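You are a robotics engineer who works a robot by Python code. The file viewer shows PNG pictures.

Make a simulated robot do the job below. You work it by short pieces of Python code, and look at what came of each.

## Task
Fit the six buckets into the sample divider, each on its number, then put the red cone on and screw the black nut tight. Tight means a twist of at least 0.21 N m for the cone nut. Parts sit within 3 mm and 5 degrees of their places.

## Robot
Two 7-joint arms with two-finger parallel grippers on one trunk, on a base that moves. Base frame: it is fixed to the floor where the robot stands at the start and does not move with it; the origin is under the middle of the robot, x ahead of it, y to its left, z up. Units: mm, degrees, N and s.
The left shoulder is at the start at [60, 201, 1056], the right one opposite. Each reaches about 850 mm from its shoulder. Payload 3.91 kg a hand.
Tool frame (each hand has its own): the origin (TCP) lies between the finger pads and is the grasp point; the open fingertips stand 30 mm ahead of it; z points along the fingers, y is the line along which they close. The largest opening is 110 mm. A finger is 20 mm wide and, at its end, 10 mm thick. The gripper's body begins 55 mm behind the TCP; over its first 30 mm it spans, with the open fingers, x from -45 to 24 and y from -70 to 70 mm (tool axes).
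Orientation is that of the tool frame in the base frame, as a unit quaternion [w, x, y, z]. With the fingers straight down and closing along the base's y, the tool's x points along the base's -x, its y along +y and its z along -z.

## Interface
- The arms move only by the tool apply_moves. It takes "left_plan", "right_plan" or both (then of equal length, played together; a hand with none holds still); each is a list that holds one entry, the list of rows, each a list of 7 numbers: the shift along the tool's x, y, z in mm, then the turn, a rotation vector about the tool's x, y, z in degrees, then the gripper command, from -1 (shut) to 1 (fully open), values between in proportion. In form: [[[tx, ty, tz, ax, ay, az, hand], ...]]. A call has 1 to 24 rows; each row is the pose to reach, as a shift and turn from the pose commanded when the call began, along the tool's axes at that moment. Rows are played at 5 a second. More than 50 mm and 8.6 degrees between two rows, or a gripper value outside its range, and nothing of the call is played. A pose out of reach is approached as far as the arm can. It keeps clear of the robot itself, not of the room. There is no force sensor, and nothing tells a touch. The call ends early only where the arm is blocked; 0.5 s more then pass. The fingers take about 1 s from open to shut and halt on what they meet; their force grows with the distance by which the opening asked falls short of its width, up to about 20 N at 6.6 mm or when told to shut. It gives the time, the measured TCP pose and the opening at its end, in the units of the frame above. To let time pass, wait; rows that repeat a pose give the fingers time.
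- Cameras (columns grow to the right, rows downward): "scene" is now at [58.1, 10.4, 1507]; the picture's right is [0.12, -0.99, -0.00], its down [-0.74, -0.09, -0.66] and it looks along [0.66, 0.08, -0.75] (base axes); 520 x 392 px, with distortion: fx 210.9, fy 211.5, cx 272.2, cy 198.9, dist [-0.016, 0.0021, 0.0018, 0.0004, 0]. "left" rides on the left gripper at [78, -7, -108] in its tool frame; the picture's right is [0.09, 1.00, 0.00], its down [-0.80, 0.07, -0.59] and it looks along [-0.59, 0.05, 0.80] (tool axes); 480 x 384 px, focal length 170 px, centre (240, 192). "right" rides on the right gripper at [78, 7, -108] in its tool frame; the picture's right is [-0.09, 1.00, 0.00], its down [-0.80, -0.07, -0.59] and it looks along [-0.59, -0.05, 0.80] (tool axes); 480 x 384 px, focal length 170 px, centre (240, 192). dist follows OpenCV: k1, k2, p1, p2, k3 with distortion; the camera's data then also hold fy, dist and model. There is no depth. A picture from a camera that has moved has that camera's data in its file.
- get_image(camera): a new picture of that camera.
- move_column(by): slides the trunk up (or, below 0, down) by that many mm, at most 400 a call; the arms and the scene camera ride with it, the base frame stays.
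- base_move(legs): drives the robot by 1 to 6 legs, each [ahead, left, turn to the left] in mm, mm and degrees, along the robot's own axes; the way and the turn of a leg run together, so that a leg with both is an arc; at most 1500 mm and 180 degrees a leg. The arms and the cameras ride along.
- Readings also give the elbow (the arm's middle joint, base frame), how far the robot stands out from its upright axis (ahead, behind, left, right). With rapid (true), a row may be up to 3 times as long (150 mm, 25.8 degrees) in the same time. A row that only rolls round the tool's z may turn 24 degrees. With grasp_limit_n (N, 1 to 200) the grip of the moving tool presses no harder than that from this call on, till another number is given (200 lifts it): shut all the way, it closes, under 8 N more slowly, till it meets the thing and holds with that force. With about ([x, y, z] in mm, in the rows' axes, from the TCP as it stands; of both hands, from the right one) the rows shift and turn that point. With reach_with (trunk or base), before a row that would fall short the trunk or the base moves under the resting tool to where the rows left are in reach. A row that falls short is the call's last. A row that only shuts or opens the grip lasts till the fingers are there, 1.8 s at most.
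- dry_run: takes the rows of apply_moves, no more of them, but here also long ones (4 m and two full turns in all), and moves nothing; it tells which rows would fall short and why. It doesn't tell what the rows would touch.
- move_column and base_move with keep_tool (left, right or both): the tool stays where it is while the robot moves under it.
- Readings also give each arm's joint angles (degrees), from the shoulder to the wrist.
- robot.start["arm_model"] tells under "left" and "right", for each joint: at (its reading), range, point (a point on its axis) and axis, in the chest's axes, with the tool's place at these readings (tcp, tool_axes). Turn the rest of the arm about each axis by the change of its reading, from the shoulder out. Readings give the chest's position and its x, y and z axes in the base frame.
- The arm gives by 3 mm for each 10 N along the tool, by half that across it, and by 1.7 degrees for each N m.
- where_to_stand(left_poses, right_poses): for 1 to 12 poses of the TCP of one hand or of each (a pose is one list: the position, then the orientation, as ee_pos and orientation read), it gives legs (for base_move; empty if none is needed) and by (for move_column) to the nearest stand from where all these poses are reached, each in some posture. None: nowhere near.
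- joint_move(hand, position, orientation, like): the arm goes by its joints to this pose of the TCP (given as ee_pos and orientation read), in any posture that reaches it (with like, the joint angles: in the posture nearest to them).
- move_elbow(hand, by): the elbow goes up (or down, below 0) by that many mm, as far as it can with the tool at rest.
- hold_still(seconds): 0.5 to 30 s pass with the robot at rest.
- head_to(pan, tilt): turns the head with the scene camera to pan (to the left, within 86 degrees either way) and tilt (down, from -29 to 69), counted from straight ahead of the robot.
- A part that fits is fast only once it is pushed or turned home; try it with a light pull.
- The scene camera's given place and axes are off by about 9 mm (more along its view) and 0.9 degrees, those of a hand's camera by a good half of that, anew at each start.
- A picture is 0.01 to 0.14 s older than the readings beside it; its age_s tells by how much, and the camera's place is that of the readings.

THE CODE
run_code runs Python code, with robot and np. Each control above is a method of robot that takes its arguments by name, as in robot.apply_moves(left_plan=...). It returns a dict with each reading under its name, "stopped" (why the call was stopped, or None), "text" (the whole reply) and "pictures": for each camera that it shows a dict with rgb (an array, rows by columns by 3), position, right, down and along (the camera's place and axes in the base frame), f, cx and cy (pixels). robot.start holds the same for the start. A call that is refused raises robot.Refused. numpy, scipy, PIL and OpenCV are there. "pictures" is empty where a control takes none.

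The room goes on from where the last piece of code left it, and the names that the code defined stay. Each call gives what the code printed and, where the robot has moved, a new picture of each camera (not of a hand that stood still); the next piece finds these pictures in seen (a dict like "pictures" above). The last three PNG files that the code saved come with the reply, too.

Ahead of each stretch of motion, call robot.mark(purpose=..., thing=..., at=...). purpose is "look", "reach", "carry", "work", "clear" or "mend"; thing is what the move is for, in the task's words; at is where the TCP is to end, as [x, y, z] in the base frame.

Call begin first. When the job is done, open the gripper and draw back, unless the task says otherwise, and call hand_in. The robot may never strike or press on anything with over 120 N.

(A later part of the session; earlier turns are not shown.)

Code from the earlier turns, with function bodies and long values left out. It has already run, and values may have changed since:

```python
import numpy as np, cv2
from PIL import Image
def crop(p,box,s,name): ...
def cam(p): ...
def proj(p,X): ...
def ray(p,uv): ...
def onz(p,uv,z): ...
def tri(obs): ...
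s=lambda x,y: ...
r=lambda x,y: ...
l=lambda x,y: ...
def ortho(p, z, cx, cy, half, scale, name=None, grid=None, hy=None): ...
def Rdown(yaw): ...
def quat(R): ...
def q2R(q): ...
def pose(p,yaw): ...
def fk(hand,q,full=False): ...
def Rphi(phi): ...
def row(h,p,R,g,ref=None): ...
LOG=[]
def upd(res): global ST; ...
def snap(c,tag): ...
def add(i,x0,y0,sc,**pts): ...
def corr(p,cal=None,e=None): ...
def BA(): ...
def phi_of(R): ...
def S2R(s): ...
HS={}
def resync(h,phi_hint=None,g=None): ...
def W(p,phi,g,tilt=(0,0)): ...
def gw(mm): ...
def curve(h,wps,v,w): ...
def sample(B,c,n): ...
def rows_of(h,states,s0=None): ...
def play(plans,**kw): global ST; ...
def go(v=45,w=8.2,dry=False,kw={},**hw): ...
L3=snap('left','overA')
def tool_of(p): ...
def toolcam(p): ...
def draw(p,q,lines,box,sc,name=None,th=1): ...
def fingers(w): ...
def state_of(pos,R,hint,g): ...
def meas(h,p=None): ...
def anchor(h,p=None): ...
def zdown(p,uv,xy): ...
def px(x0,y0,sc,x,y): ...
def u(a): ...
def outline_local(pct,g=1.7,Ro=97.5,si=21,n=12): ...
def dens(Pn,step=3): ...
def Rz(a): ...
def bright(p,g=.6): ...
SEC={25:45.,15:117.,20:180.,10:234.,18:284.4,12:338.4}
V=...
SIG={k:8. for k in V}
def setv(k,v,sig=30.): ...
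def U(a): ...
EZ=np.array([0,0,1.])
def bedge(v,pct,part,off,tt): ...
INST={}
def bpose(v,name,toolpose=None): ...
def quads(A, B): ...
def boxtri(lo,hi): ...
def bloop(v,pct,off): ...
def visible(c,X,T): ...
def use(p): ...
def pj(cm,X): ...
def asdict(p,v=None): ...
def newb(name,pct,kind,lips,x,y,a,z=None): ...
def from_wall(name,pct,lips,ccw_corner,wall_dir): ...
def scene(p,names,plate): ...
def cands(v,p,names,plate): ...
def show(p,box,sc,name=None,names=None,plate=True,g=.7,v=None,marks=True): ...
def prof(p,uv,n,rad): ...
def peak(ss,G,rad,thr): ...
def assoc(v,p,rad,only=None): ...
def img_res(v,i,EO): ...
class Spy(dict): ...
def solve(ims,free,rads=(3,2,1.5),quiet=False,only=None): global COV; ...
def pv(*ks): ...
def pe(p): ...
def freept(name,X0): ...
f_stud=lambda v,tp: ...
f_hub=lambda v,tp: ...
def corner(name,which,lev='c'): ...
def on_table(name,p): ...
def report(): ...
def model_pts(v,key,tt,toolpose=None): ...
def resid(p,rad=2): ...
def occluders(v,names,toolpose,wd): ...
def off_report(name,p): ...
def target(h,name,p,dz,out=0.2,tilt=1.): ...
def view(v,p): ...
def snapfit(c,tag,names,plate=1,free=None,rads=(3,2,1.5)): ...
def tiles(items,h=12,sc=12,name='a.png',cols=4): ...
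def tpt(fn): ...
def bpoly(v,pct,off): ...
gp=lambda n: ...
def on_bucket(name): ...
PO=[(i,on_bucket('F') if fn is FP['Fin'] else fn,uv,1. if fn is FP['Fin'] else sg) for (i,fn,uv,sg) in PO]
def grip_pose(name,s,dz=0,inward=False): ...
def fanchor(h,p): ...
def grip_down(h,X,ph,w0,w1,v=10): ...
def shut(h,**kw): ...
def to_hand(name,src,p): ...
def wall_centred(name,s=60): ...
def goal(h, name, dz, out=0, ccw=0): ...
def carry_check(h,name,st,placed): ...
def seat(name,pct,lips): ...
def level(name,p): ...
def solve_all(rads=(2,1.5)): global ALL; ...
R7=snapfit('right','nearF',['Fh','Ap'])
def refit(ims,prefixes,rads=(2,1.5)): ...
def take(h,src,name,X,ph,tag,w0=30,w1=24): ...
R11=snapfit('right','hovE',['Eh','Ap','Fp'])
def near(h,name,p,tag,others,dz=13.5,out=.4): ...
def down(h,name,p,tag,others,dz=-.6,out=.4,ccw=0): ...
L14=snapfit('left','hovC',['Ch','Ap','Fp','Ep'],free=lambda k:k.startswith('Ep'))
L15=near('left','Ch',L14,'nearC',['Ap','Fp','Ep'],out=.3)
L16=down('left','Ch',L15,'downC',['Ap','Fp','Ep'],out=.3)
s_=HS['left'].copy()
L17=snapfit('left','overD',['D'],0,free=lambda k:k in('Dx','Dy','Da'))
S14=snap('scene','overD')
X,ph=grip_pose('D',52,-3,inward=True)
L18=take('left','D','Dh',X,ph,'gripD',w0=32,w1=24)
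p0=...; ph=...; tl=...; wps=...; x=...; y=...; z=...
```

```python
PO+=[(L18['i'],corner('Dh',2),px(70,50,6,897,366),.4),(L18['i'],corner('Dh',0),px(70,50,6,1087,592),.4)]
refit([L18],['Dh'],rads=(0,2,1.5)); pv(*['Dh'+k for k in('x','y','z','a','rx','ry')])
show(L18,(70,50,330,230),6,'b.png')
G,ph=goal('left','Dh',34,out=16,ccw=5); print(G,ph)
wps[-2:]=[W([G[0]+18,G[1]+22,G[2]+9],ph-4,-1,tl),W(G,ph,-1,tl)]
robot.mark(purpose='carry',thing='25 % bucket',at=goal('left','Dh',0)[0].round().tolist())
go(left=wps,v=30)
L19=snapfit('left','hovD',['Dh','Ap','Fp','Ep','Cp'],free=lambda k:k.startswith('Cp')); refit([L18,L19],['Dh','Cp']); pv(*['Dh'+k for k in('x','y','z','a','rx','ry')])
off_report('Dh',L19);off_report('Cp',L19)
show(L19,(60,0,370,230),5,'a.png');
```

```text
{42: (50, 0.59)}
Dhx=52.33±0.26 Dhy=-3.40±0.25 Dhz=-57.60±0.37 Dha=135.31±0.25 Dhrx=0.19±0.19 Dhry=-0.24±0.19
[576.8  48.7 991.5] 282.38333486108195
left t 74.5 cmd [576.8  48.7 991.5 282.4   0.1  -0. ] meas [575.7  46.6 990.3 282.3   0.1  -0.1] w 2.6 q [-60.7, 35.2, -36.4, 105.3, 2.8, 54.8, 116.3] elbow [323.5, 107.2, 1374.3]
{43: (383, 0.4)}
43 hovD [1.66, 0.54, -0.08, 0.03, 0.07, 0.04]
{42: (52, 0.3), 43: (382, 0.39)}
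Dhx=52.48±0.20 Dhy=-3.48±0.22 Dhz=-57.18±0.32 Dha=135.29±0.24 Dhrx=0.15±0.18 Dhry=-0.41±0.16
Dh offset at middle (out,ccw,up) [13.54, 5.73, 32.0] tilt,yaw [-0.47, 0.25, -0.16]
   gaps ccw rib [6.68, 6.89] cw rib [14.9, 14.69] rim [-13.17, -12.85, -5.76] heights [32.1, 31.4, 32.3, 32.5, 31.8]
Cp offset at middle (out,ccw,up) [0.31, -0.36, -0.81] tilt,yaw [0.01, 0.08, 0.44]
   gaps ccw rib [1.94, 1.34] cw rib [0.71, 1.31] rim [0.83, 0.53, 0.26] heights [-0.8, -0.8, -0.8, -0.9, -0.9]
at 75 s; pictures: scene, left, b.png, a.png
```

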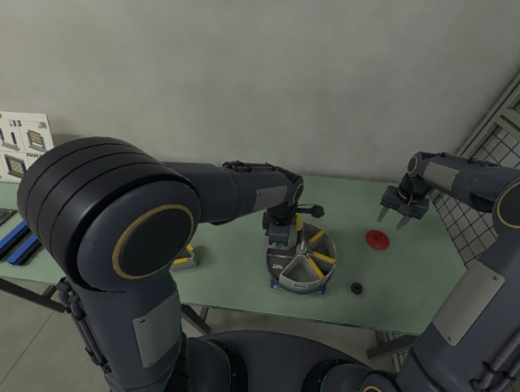

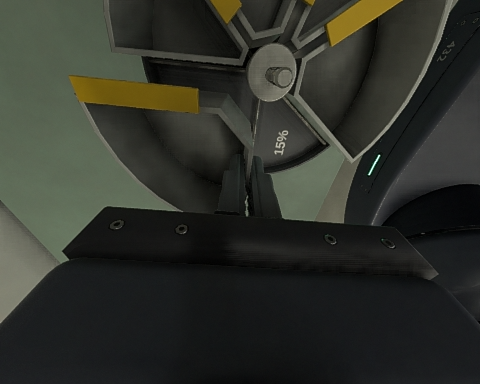

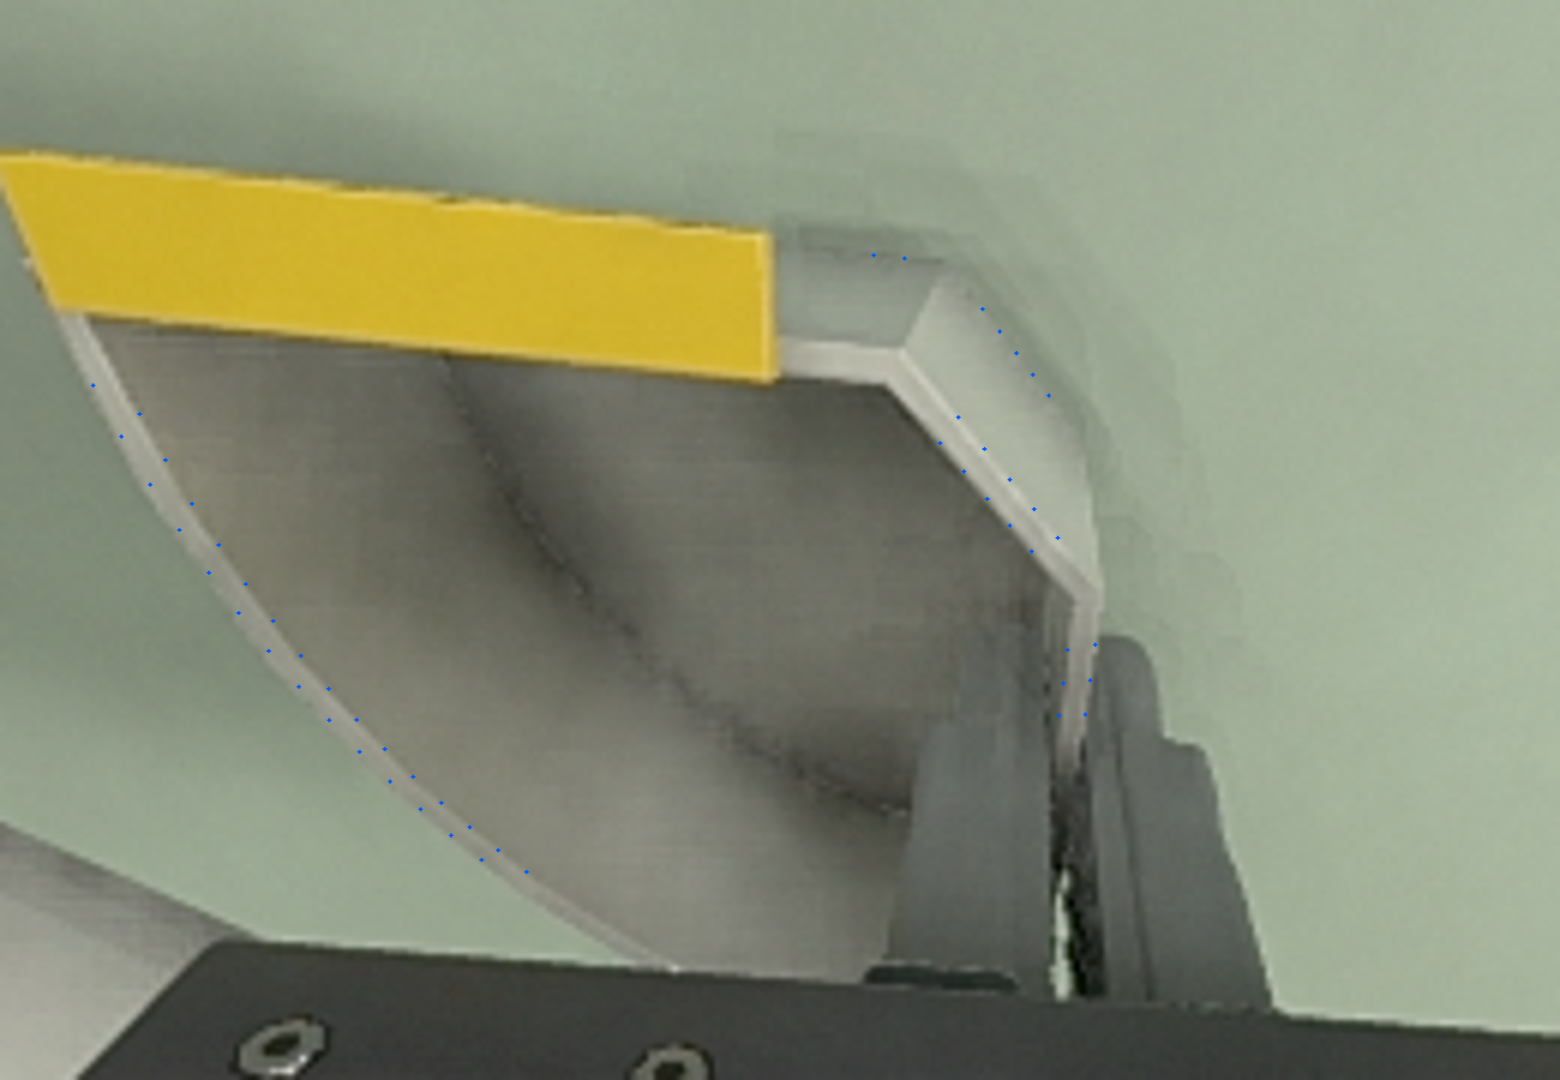

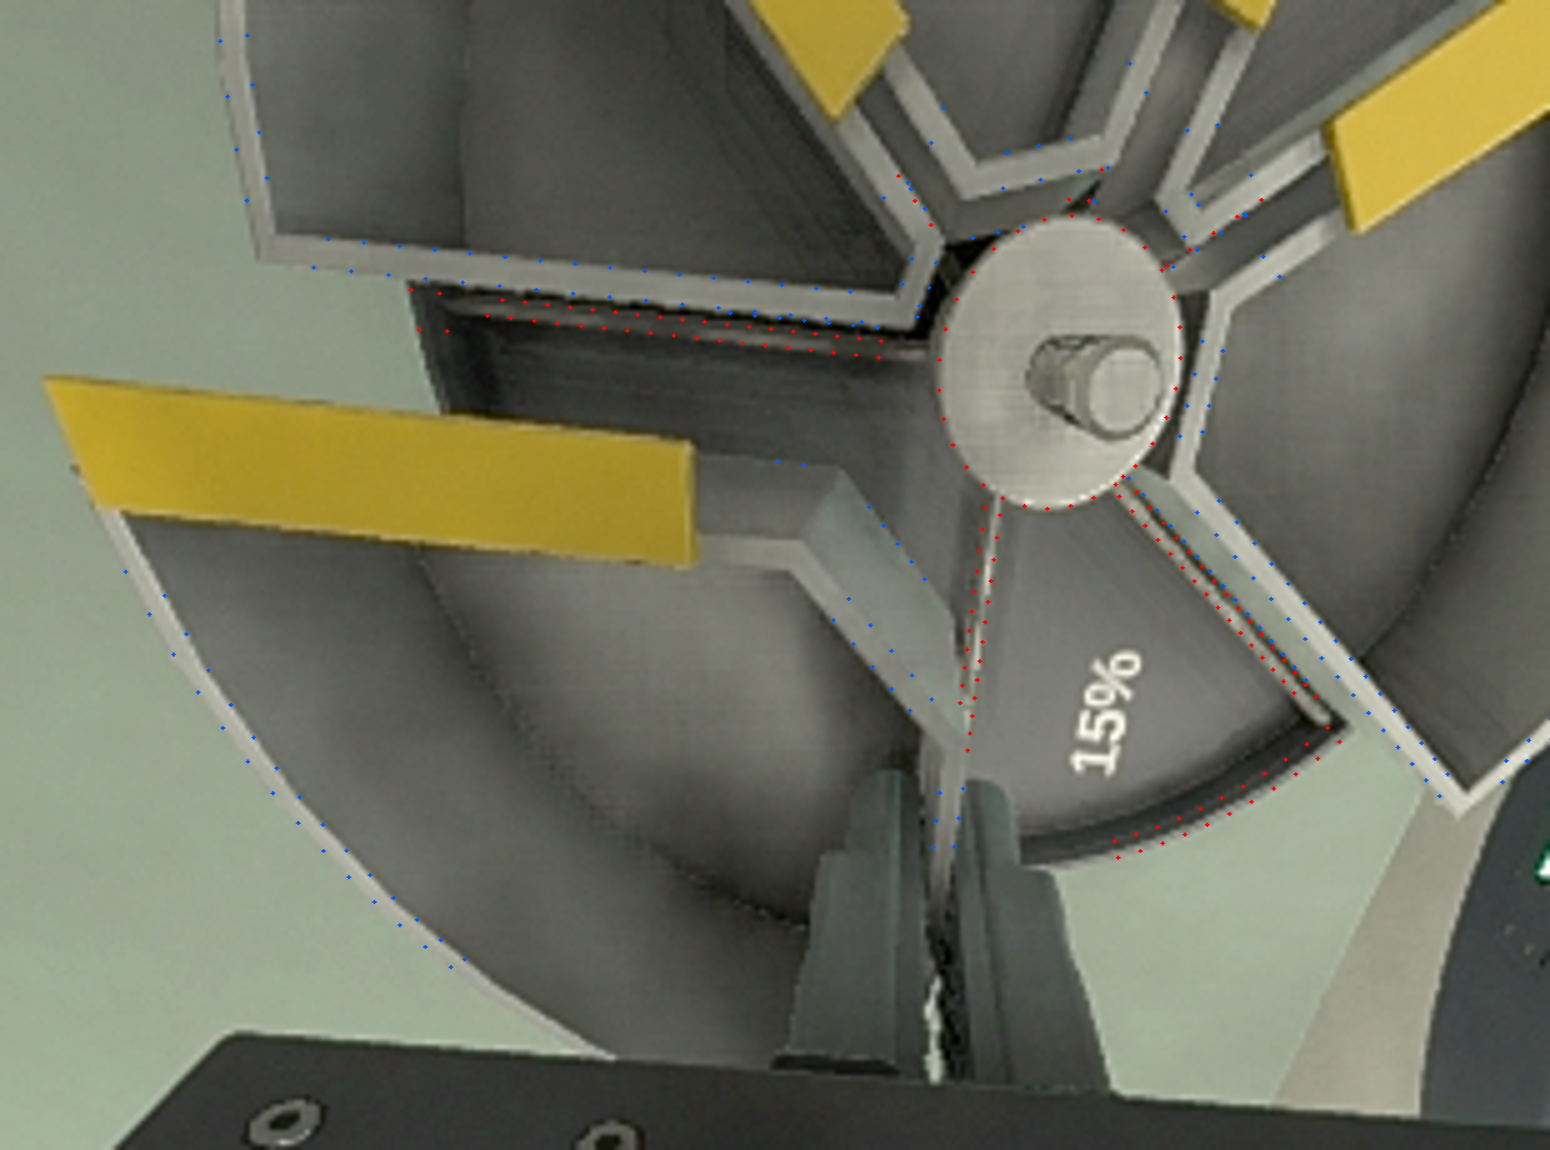

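```python
PO.append((L19['i'],f_stud,px(60,0,5,1122,386),.4))
PO.append((L19['i'],corner('Dh',2),px(60,0,5,797,554),.4))
for k in('leftf','leftk','rightf','rightk'): SIG[k]=.7
solve_all(rads=(2,)); pv('leftf','leftk','rightf','rightk',*[f'ci{p_}' for p_ in SEC]); pv(*['Dh'+k for k in('x','y','z','a','rx','ry')])
for n in ('Dh','Ap','Fp','Ep','Cp'): off_report(n,L19)
show(L19,(60,0,370,230),5,'a.png')
a=np.array(Image.fromarray(bright(L18)['rgb']).crop((60,60,270,225)).resize((1260,990),Image.BICUBIC)); b=np.array(Image.fromarray(bright(L19)['rgb']).crop((60,60,270,225)).resize((1260,990),Image.BICUBIC))
Image.fromarray(np.dstack([a[...,0],b[...,0],b[...,0]])).save('b.png')
```

```text
{0: (18, 0.32), 1: (12, 0.25), 2: (12, 0.59), 3: (673, 0.23), 4: (505, 0.16), 5: (559, 0.15), 6: (297, 0.17), 7: (137, 0.18), 9: (178, 0.2), 11: (8, 0.59), 12: (257, 0.22), 13: (182, 0.29), 14: (98, 0.43), 15: (226, 0.2), 17: (225, 0.24), 18: (208, 0.26), 19: (89, 0.32), 20: (130, 0.17), 22: (52, 0.34), 23: (40, 0.27), 24: (130, 0.24), 25: (187, 0.29), 26: (171, 0.26), 27: (80, 0.37), 29: (49, 0.4), 30: (379, 0.3), 31: (308, 0.36), 32: (279, 0.43), 33: (54, 0.23), 36: (31, 0.43), 37: (313, 0.35), 38: (262, 0.38), 39: (244, 0.36), 40: (82, 0.23), 42: (53, 0.25), 43: (397, 0.31)}
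cx=580.13±0.17 cy=-19.33±0.16 a0=12.68±0.05 zf=900.00±0.61 hr=7.73±0.24 wr=1.17±0.03 Ri=98.45±0.12 Rp=103.27±0.12 zt=909.84±0.58 zb=893.24±0.60 rh=14.76±0.05 zh=965.02±0.62 zs=1004.83±0.77
g=2.38±0.06 t=2.91±0.02 Ro=97.78±0.16 ci=17.41 H=60.39±0.39 ztab=849.30±0.53
scene0=-0.68±1.60 scene1=-4.53±1.67 scene2=9.10±1.08 scene3=0.55±0.14 scene4=0.49±0.14 scene5=-0.73±0.11
left0=-3.88±0.14 left1=4.83±0.39 left2=10.02±0.52 left3=0.34±0.05 left4=-0.17±0.05 left5=-0.48±0.04
right0=1.92±0.13 right1=2.70±0.39 right2=4.27±0.54 right3=-0.04±0.06 right4=-0.38±0.05 right5=-0.19±0.05
s 56
leftf=-0.01±0.14 leftk=0.23±0.08 rightf=0.27±0.17 rightk=0.05±0.09 ci25=18.24±0.13 ci15=18.01±0.22 ci20=18.07±0.13 ci10=18.30±0.19 ci18=18.11±0.14 ci12=18.21±0.17
Dhx=52.33±0.27 Dhy=-3.51±0.26 Dhz=-57.40±0.59 Dha=135.19±0.25 Dhrx=0.14±0.18 Dhry=-0.38±0.16
Dh offset at middle (out,ccw,up) [13.39, 5.79, 32.15] tilt,yaw [-0.49, 0.22, -0.15]
   gaps ccw rib [6.54, 6.74] cw rib [14.83, 14.63] rim [-13.24, -12.86, -5.77] heights [32.2, 31.5, 32.4, 32.7, 32.0]
Ap offset at middle (out,ccw,up) [-0.15, 0.22, -0.25] tilt,yaw [0.14, -0.07, 0.51]
   gaps ccw rib [1.2, 0.51] cw rib [1.06, 1.75] rim [0.97, 0.82, 0.62] heights [-0.3, -0.1, -0.3, -0.4, -0.2]
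Fp offset at middle (out,ccw,up) [0.82, -0.35, 0.16] tilt,yaw [-0.02, -0.04, -0.29]
   gaps ccw rib [1.61, 2.01] cw rib [1.33, 0.94] rim [-0.1, -0.15, -0.13] heights [0.1, 0.2, 0.1, 0.2, 0.2]
Ep offset at middle (out,ccw,up) [0.37, 0.5, 0.09] tilt,yaw [-0.06, -0.05, -0.05]
   gaps ccw rib [0.96, 1.04] cw rib [1.87, 1.8] rim [0.06, 0.3, 0.64] heights [0.0, 0.1, 0.1, 0.2, 0.1]
Cp offset at middle (out,ccw,up) [0.28, -0.36, -0.73] tilt,yaw [-0.08, 0.01, 0.55]
   gaps ccw rib [2.02, 1.25] cw rib [0.63, 1.39] rim [0.74, 0.39, 0.09] heights [-0.7, -0.8, -0.7, -0.7, -0.7]
at 75 s; pictures: a.png, b.png
```

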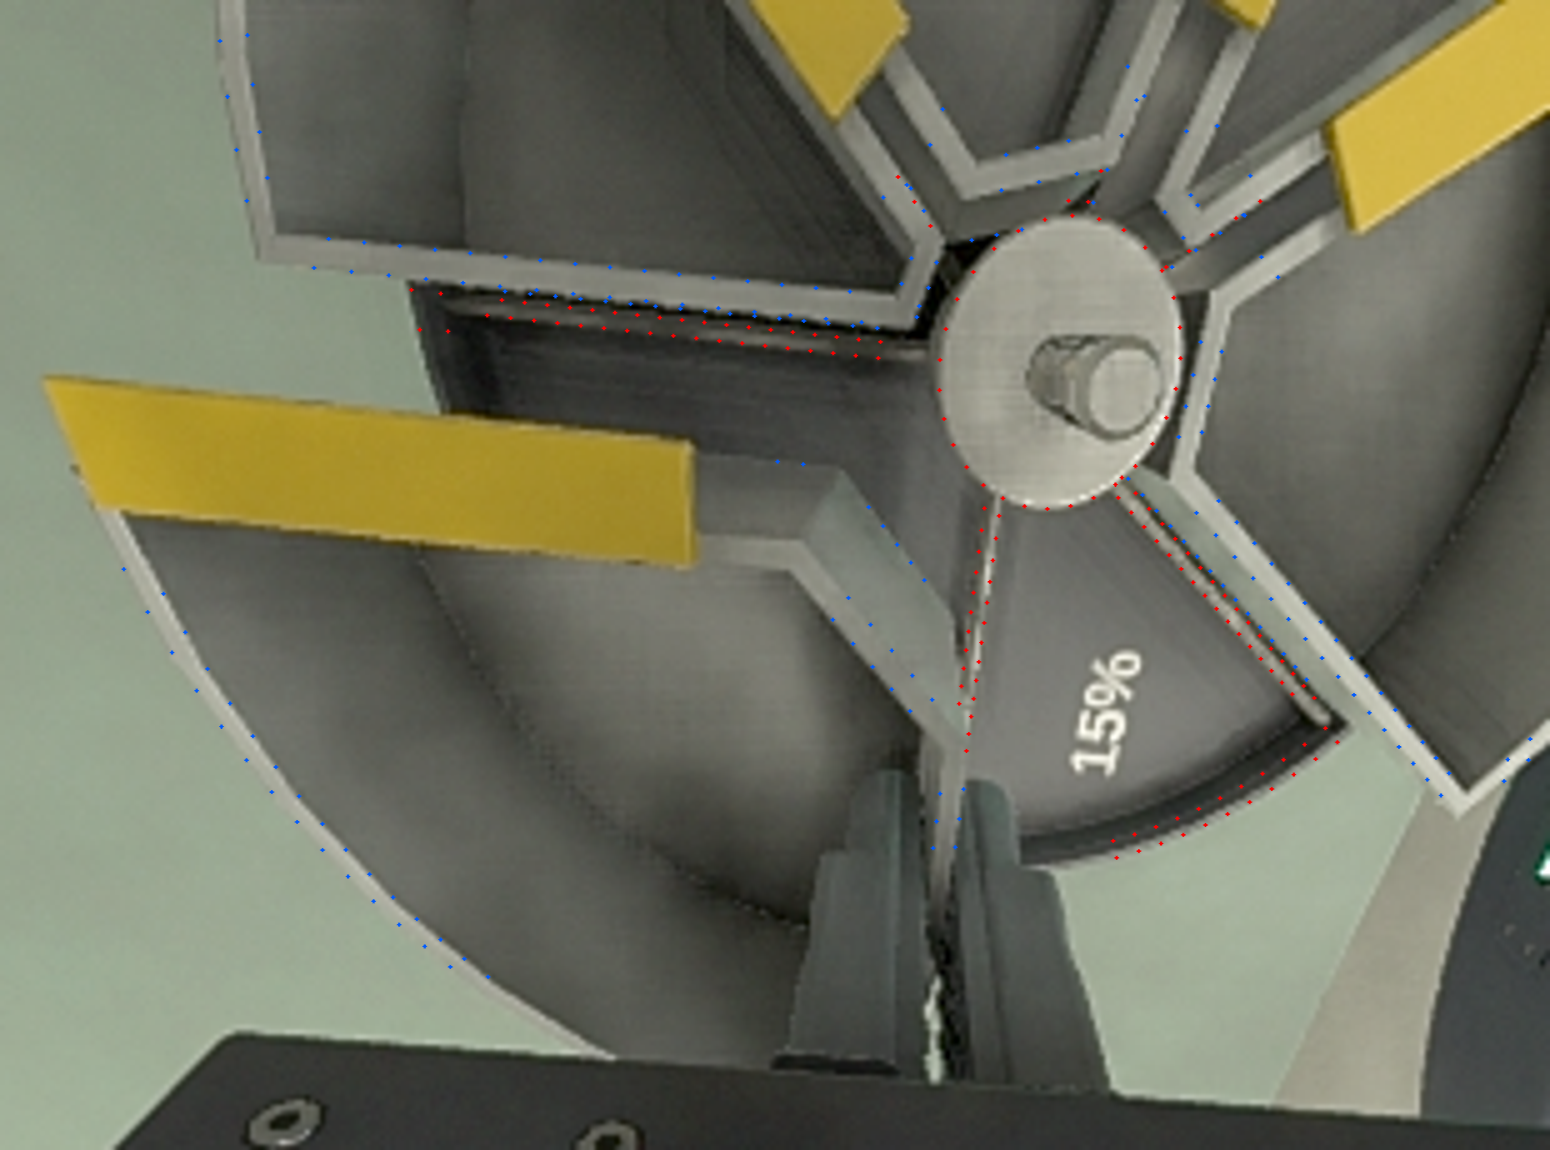

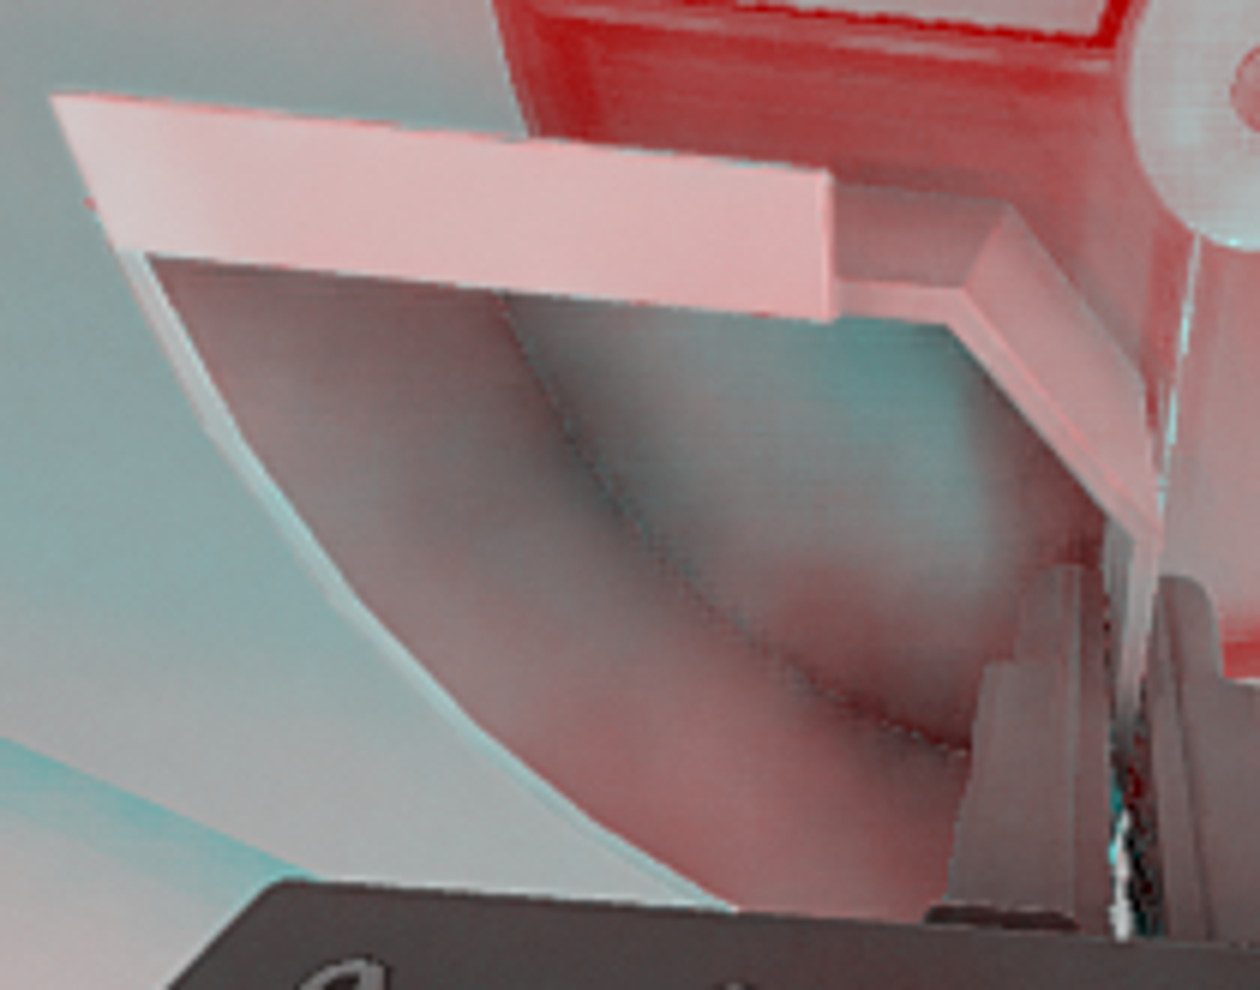

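```python
L20=near('left','Dh',L19,'nearD',['Ap','Fp','Ep','Cp'],out=.2)
show(L20,(60,0,370,230),5,'a.png');
```

```text
delta [-1.95, -14.66, -18.49, 0.15, 0.31, 0.21, 0.0]
left t 75.5 cmd [574.8  34.  973.  282.5   0.4   0.2] meas [572.3  32.1 970.2 282.6   0.7  -0.1] w 2.6 q [-61.3, 38.2, -35.3, 105.9, 4.0, 52.1, 117.9] elbow [332.3, 93.4, 1368.9]
{44: (253, 0.4)}
44 nearD [0.11, 0.27, -1.42, 0.0, 0.11, 0.16]
Dh offset at middle (out,ccw,up) [1.09, 0.28, 14.06] tilt,yaw [0.12, -0.38, 0.1]
   gaps ccw rib [1.82, 1.7] cw rib [2.15, 2.27] rim [-0.24, -0.42, -0.0] heights [13.8, 14.3, 13.8, 14.0, 14.3]
at 75 s; pictures: scene, left, a.png
```

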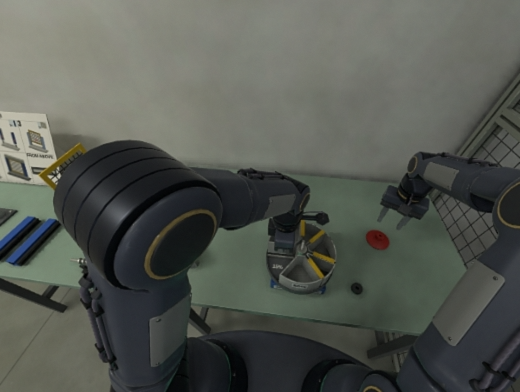

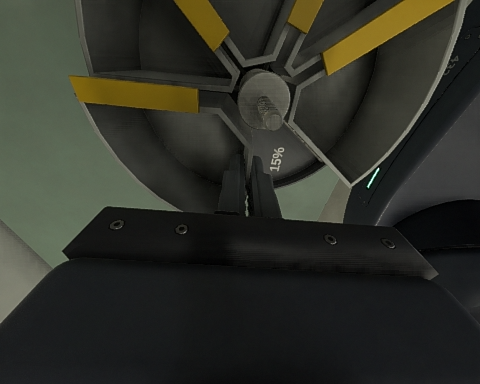

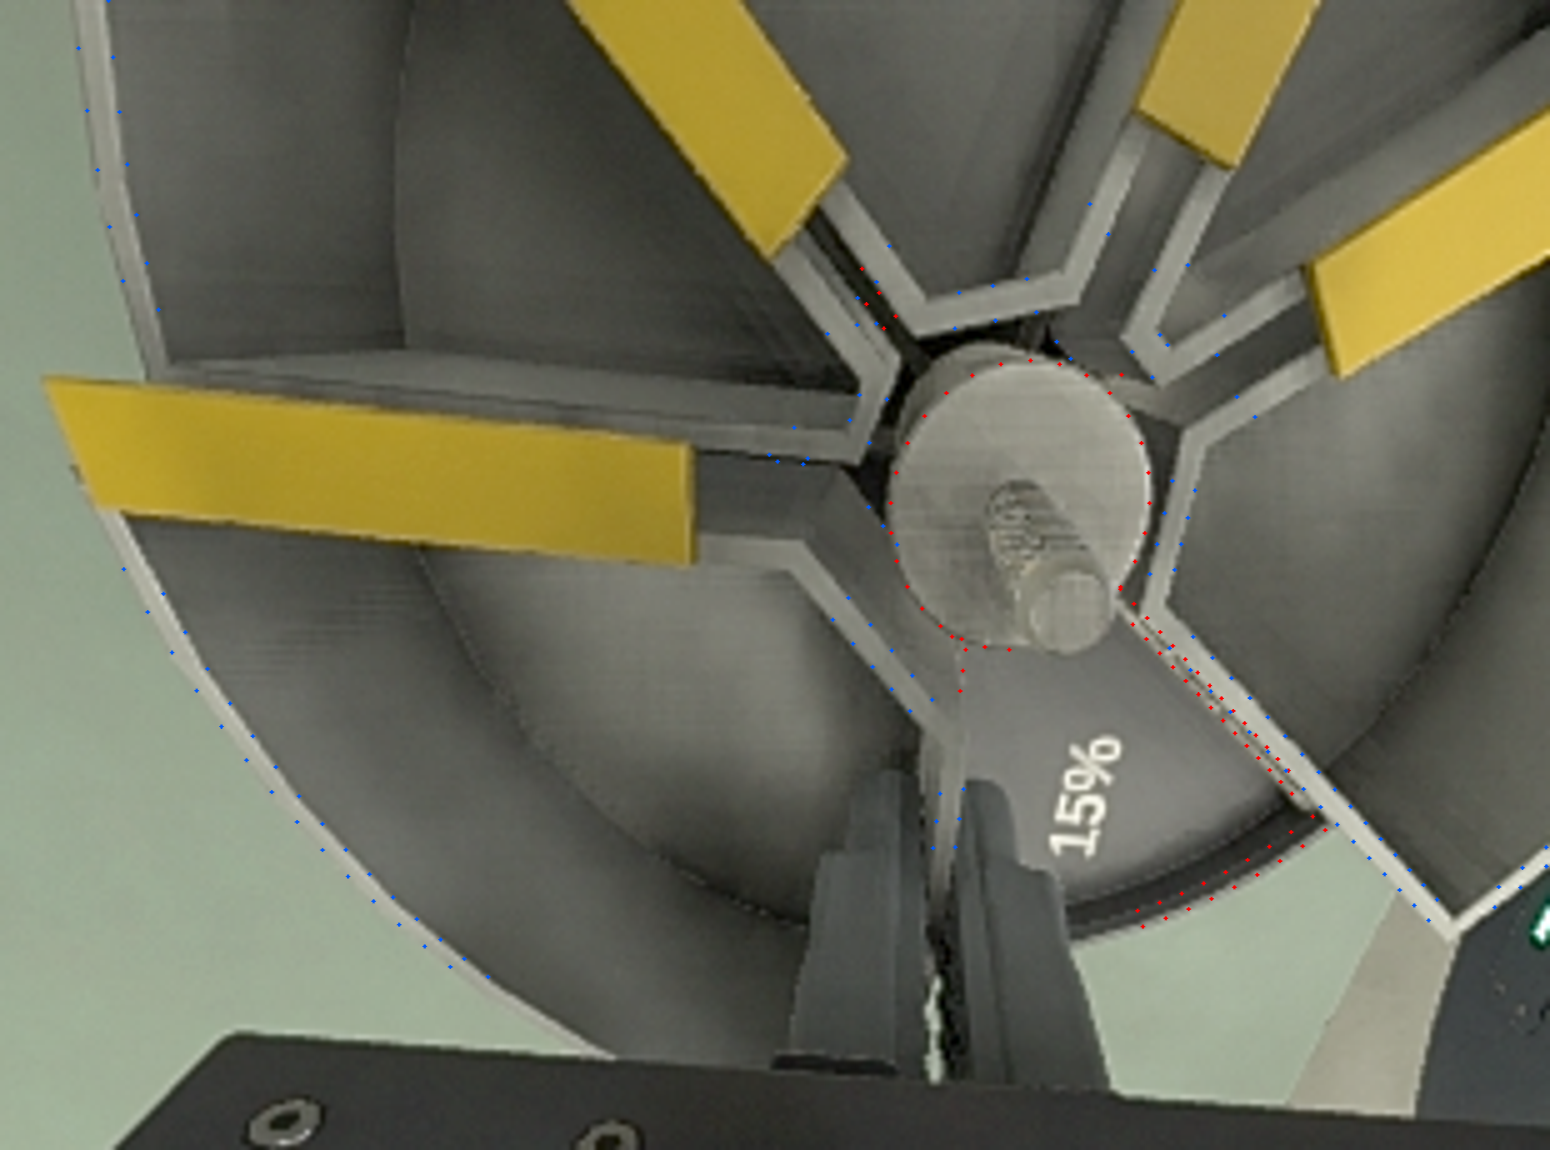

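```python
PO.append((L20['i'],f_stud,px(60,0,5,1068,612),.5))
L21=down('left','Dh',L20,'downD',['Ap','Fp','Ep','Cp'],out=.1,dz=-.3)
show(L21,(40,0,350,230),5,'a.png');
```

```text
delta [-0.24, -0.72, -14.33, -0.1, -0.19, 0.05, 0.0]
left t 76.5 cmd [574.6  33.3 958.6 282.4   0.2   0.2] meas [573.3  30.9 956.3 282.5   0.7  -0.1] w 2.6 q [-60.4, 39.8, -34.6, 106.8, 4.7, 49.6, 117.5] elbow [341.8, 89.4, 1366.9]
{45: (221, 0.4)}
45 downD [-0.52, 0.01, -0.51, 0.03, 0.03, 0.02]
Dh offset at middle (out,ccw,up) [0.06, 0.09, -0.52] tilt,yaw [0.07, -0.33, 0.07]
   gaps ccw rib [1.22, 1.13] cw rib [1.3, 1.39] rim [0.62, 0.61, 0.64] heights [-0.7, -0.4, -0.8, -0.5, -0.3]
at 77 s; pictures: scene, left, a.png
```

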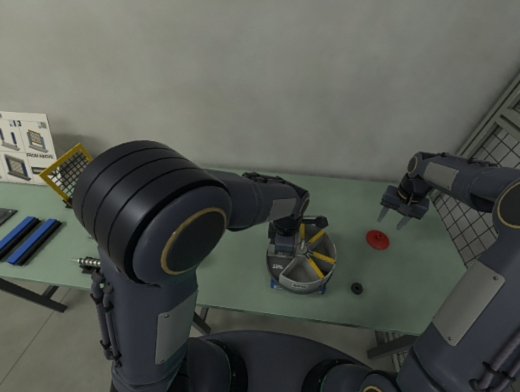

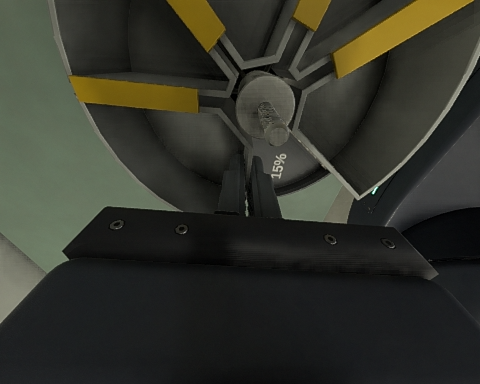

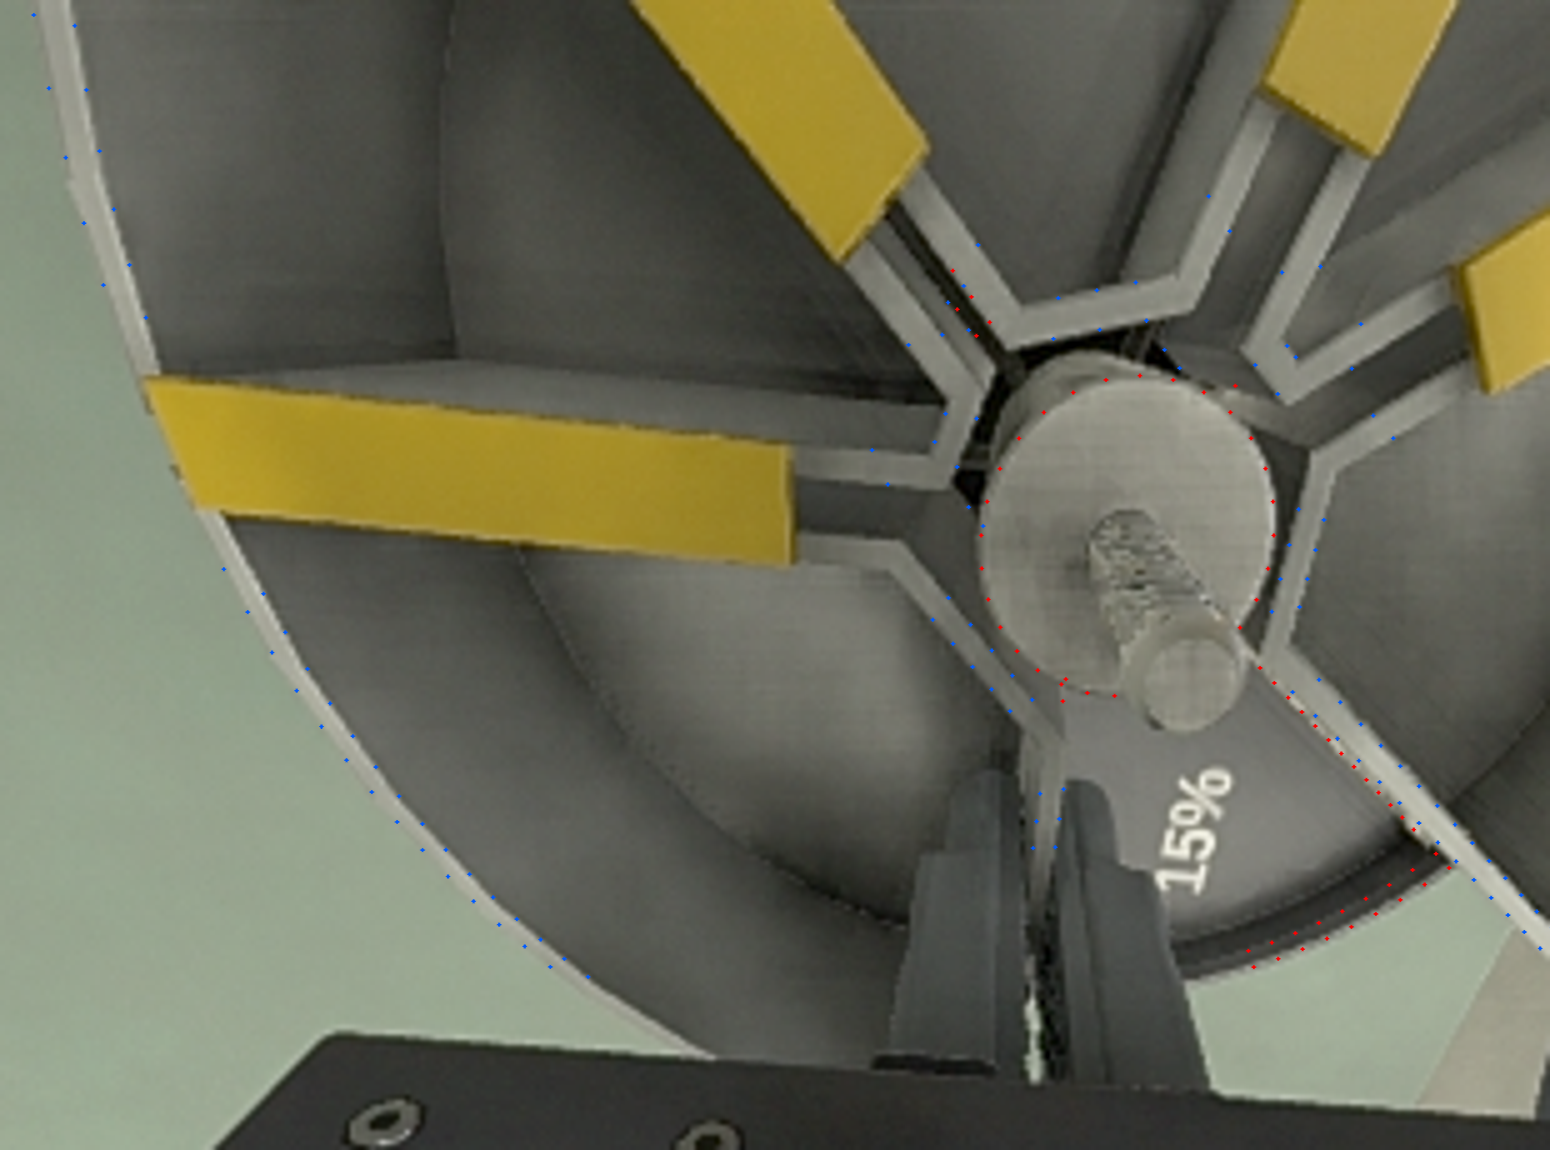

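```python
seat('Dp',25,[-1])
robot.mark(purpose='clear',thing='25 % bucket',at=[574,33,1020])
s_=HS['left'].copy(); s_[6]=gw(22); play({'left':[s_]})
fanchor('left',L21); HS['left'][4:6]=[.6,0]
def arc_pose(name,dz):
    o,R=bpose(V,name); return R@((V['Ro']-V['t']/2)*u(0))+o+(V['H']+dz)*EZ,V[name+'a']+90
X,ph=arc_pose('B',-2); print(X,ph)
x,y,z,p0=HS['left'][:4]; tl=HS['left'][4:6]
robot.mark(purpose='reach',thing='15 % bucket',at=X.round().tolist())
go(left=[W([x,y,z+35],p0,gw(22),tl),W([x-5,y+18,z+60],p0-6,gw(22),tl),W([525,200,1020],232,gw(34)),W([X[0]+6,X[1]-18,1000],ph+7,gw(42)),W([X[0],X[1],970],ph,gw(42))],v=32)
L22=snapfit('left','overB',['B'],0,free=lambda k:k in('Bx','By','Ba')); S15=snap('scene','overB')
show(L22,(110,50,350,230),6,'a.png'); crop(S15,(250,215,350,305),10,'b.png'); pv('Bx','By','Ba')
```

```text
left t 77.3 cmd [574.6  33.3 958.6 282.4   0.2   0.2] meas [573.7  31.  956.3 282.5   0.4   0.1] w 21.6 q [-60.2, 39.7, -34.5, 106.8, 4.8, 49.6, 117.2] elbow [342.2, 91.4, 1364.7]
anchor left [-2.27, -1.38, -1.51, 0.11, 0.47, -0.13]
[466.8 365.2 907.7] 185.36548705213306
left t 81.7 cmd [466.8 365.2 970.  185.4   0.    0. ] meas [468.9 363.7 967.5 185.3  -0.5   0.2] w 41.5 q [-16.7, 10.4, -41.1, 115.2, -14.6, 50.1, -21.4] elbow [255.8, 258.2, 1377.3]
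{46: (46, 0.34)}
46 overB [-0.0, 0.0, -0.2, 0.01, -0.0, -0.0]
Bx=475.89±0.92 By=267.88±0.72 Ba=93.38±1.41
at 82 s; pictures: scene, left, a.png, b.png
```

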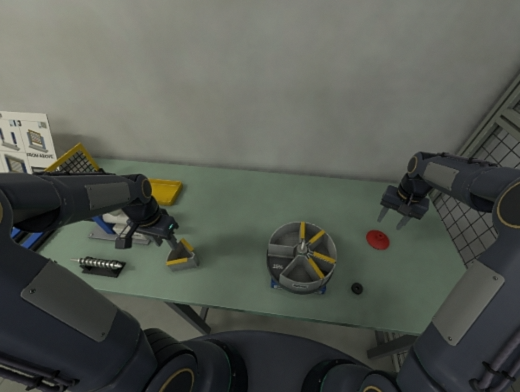

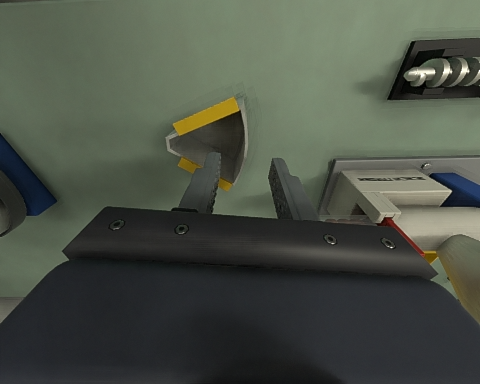

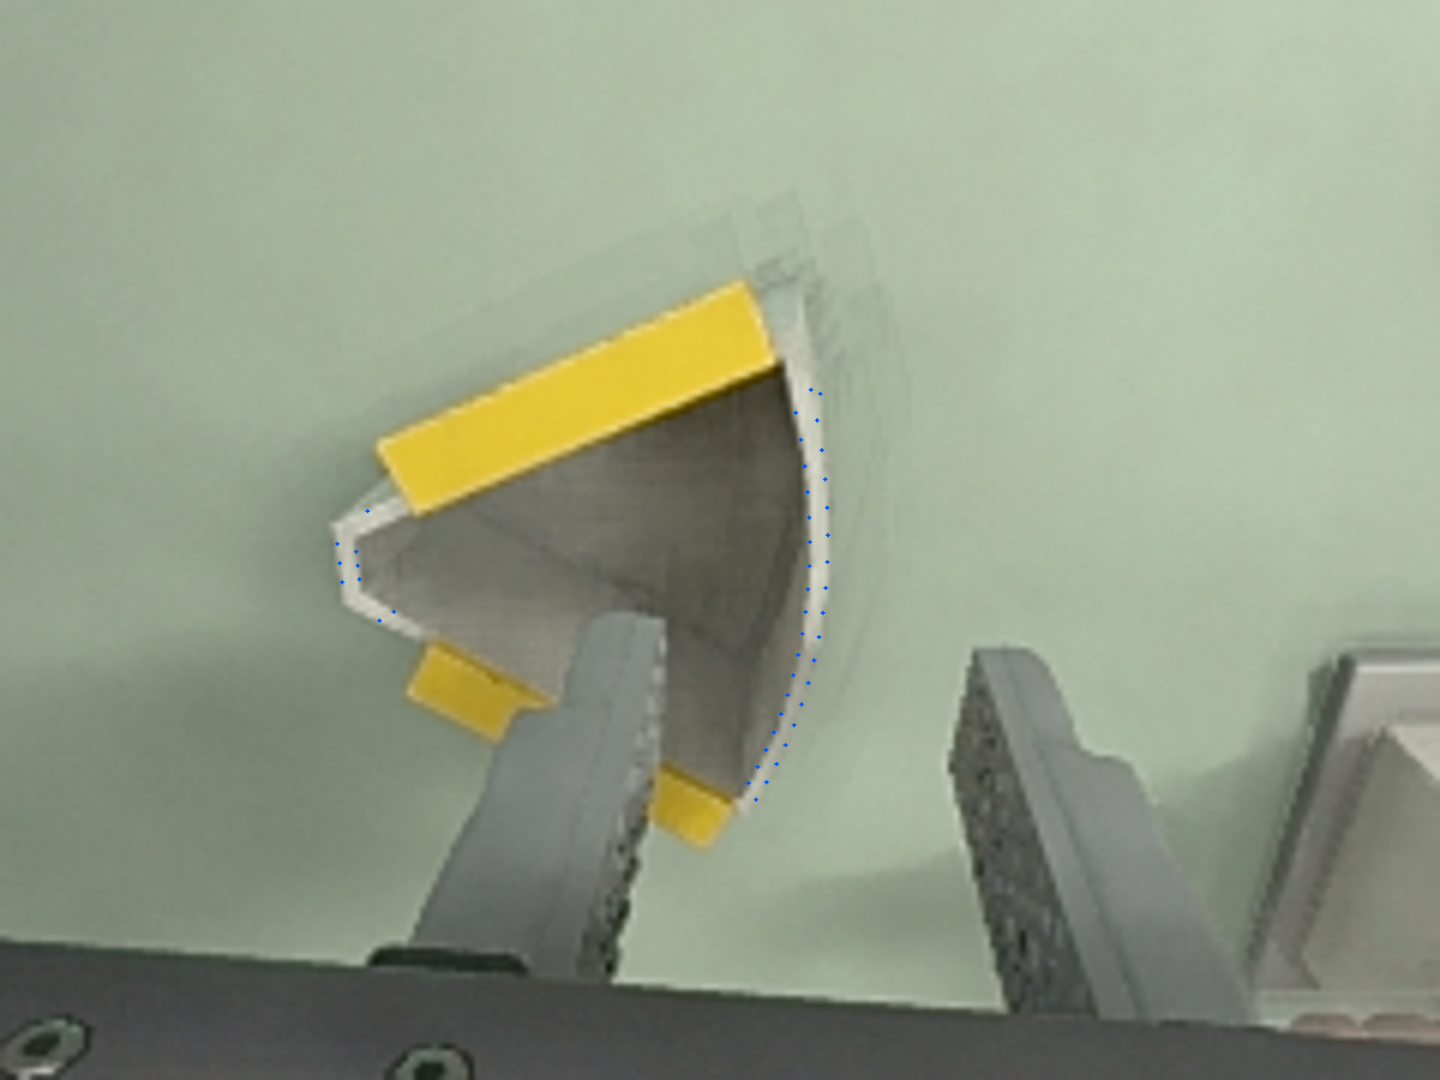

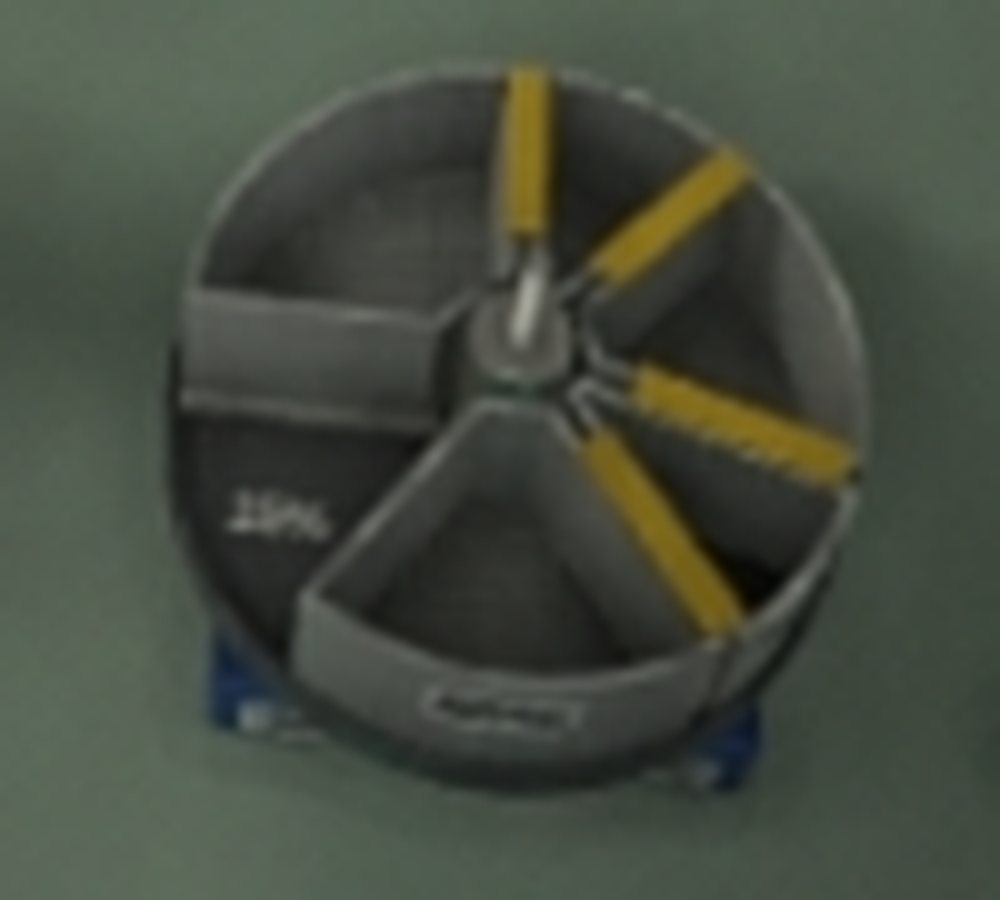

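```python
for k,val in(('ls0',34),('ls1',95),('ll0',5.3),('ll1',-6.5),('lh',2.5)): setv(k,val,5)
def lipc(name,side,si,li):
    def fn(v,tp):
        o,R=bpose(v,name,tp); a=INST[name]['pct']*1.8
        return o+R@(v[f'ls{si}']*u(side*a)+v[f'll{li}']*u(side*(a-90))+(v['H']+v['lh'])*EZ)
    return fn
def addlip(p,name,side,x0,y0,sc,sg=.4,**c):
    for k,xy in c.items(): PO.append((p['i'],lipc(name,side,int(k[1]),int(k[2])),px(x0,y0,sc,*xy),sg))
addlip(L19,'Dh',-1,60,0,5,c11=(43,377),c01=(692,442),c00=(696,567),c10=(101,509))
addlip(R11,'Eh',-1,70,0,5,c11=(219,871),c01=(553,643),c00=(610,719),c10=(288,927))
addlip(L14,'Ch',-1,70,0,5,c11=(414,897),c01=(714,589),c00=(781,663),c10=(482,946))
addlip(R7,'Fh',-1,140,80,7,c10=(1165,640),c11=(1244,694))
solve([L19['i'],R11['i'],L14['i'],R7['i']],lambda k:k in('ls0','ls1','ll0','ll1','lh'),rads=(0,)); pv('ls0','ls1','ll0','ll1','lh')
addlip(L22,'B',1,110,50,6,c11=(744,282),c10=(777,358),c00=(418,515),c01=(378,443))
addlip(L22,'B',-1,110,50,6,c00=(437,641),c01=(406,689),c11=(704,850),c10=(734,805))
addlip(L3,'B',1,100,0,5,c01=(526,355),c00=(556,288),c11=(135,48)); addlip(L3,'B',-1,100,0,5,c00=(688,196),c01=(763,192))
refit([L3,L22],['B']); pv('Bx','By','Ba'); pe(L22)
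for (i,fn,uv,sg) in PO[-27:]:
    cm,tp=view(V,LOG[i]); print(i,np.round(pj(cm,fn(V,tp))[0]-uv,1),end='; ')
o,R=bpose(V,'B'); ortho(asdict(bright(L22)),V['ztab']+V['H'],470,335,65,9,'a.png',10,hy=60);
```

```text
{43: (12, 0.72), 30: (12, 0.79), 37: (10, 0.16), 25: (4, 1.13)}
ls0=33.98±0.11 ls1=94.15±0.15 ll0=5.17±0.09 ll1=-5.76±0.08 lh=3.29±0.18
{9: (189, 0.22), 46: (64, 0.35)}
Bx=475.73±0.21 By=269.14±0.17 Ba=94.73±0.20
46 overB [-0.43, 1.16, -0.15, 0.04, 0.02, 0.01]
43 [ 0.2 -0.2]; 43 [-0.1  0.7]; 43 [ 0.3 -0.2]; 43 [-0.4 -0.5]; 30 [ 0.  -0.3]; 30 [-0.5 -0.5]; 30 [0.5 0.3]; 30 [-0.3 -0. ]; 37 [-0.   0.1]; 37 [-0.3  0.1]; 37 [0.2 0.4]; 37 [-0.   0.1]; 25 [-0.6  0.3]; 25 [-0.4 -0.5]; 46 [ 0.7 -0.2]; 46 [0.  0.7]; 46 [-0.2 -0.4]; 46 [-0.2  0.1]; 46 [-1.1  0.1]; 46 [0.2 0.2]; 46 [ 0.3 -0.5]; 46 [0.3 0.4]; 9 [0.3 0.3]; 9 [ 1.1 -0.7]; 9 [-0.1 -1. ]; 9 [-0.5 -0. ]; 9 [-0.6  0.4];
at 82 s; pictures: a.png
```

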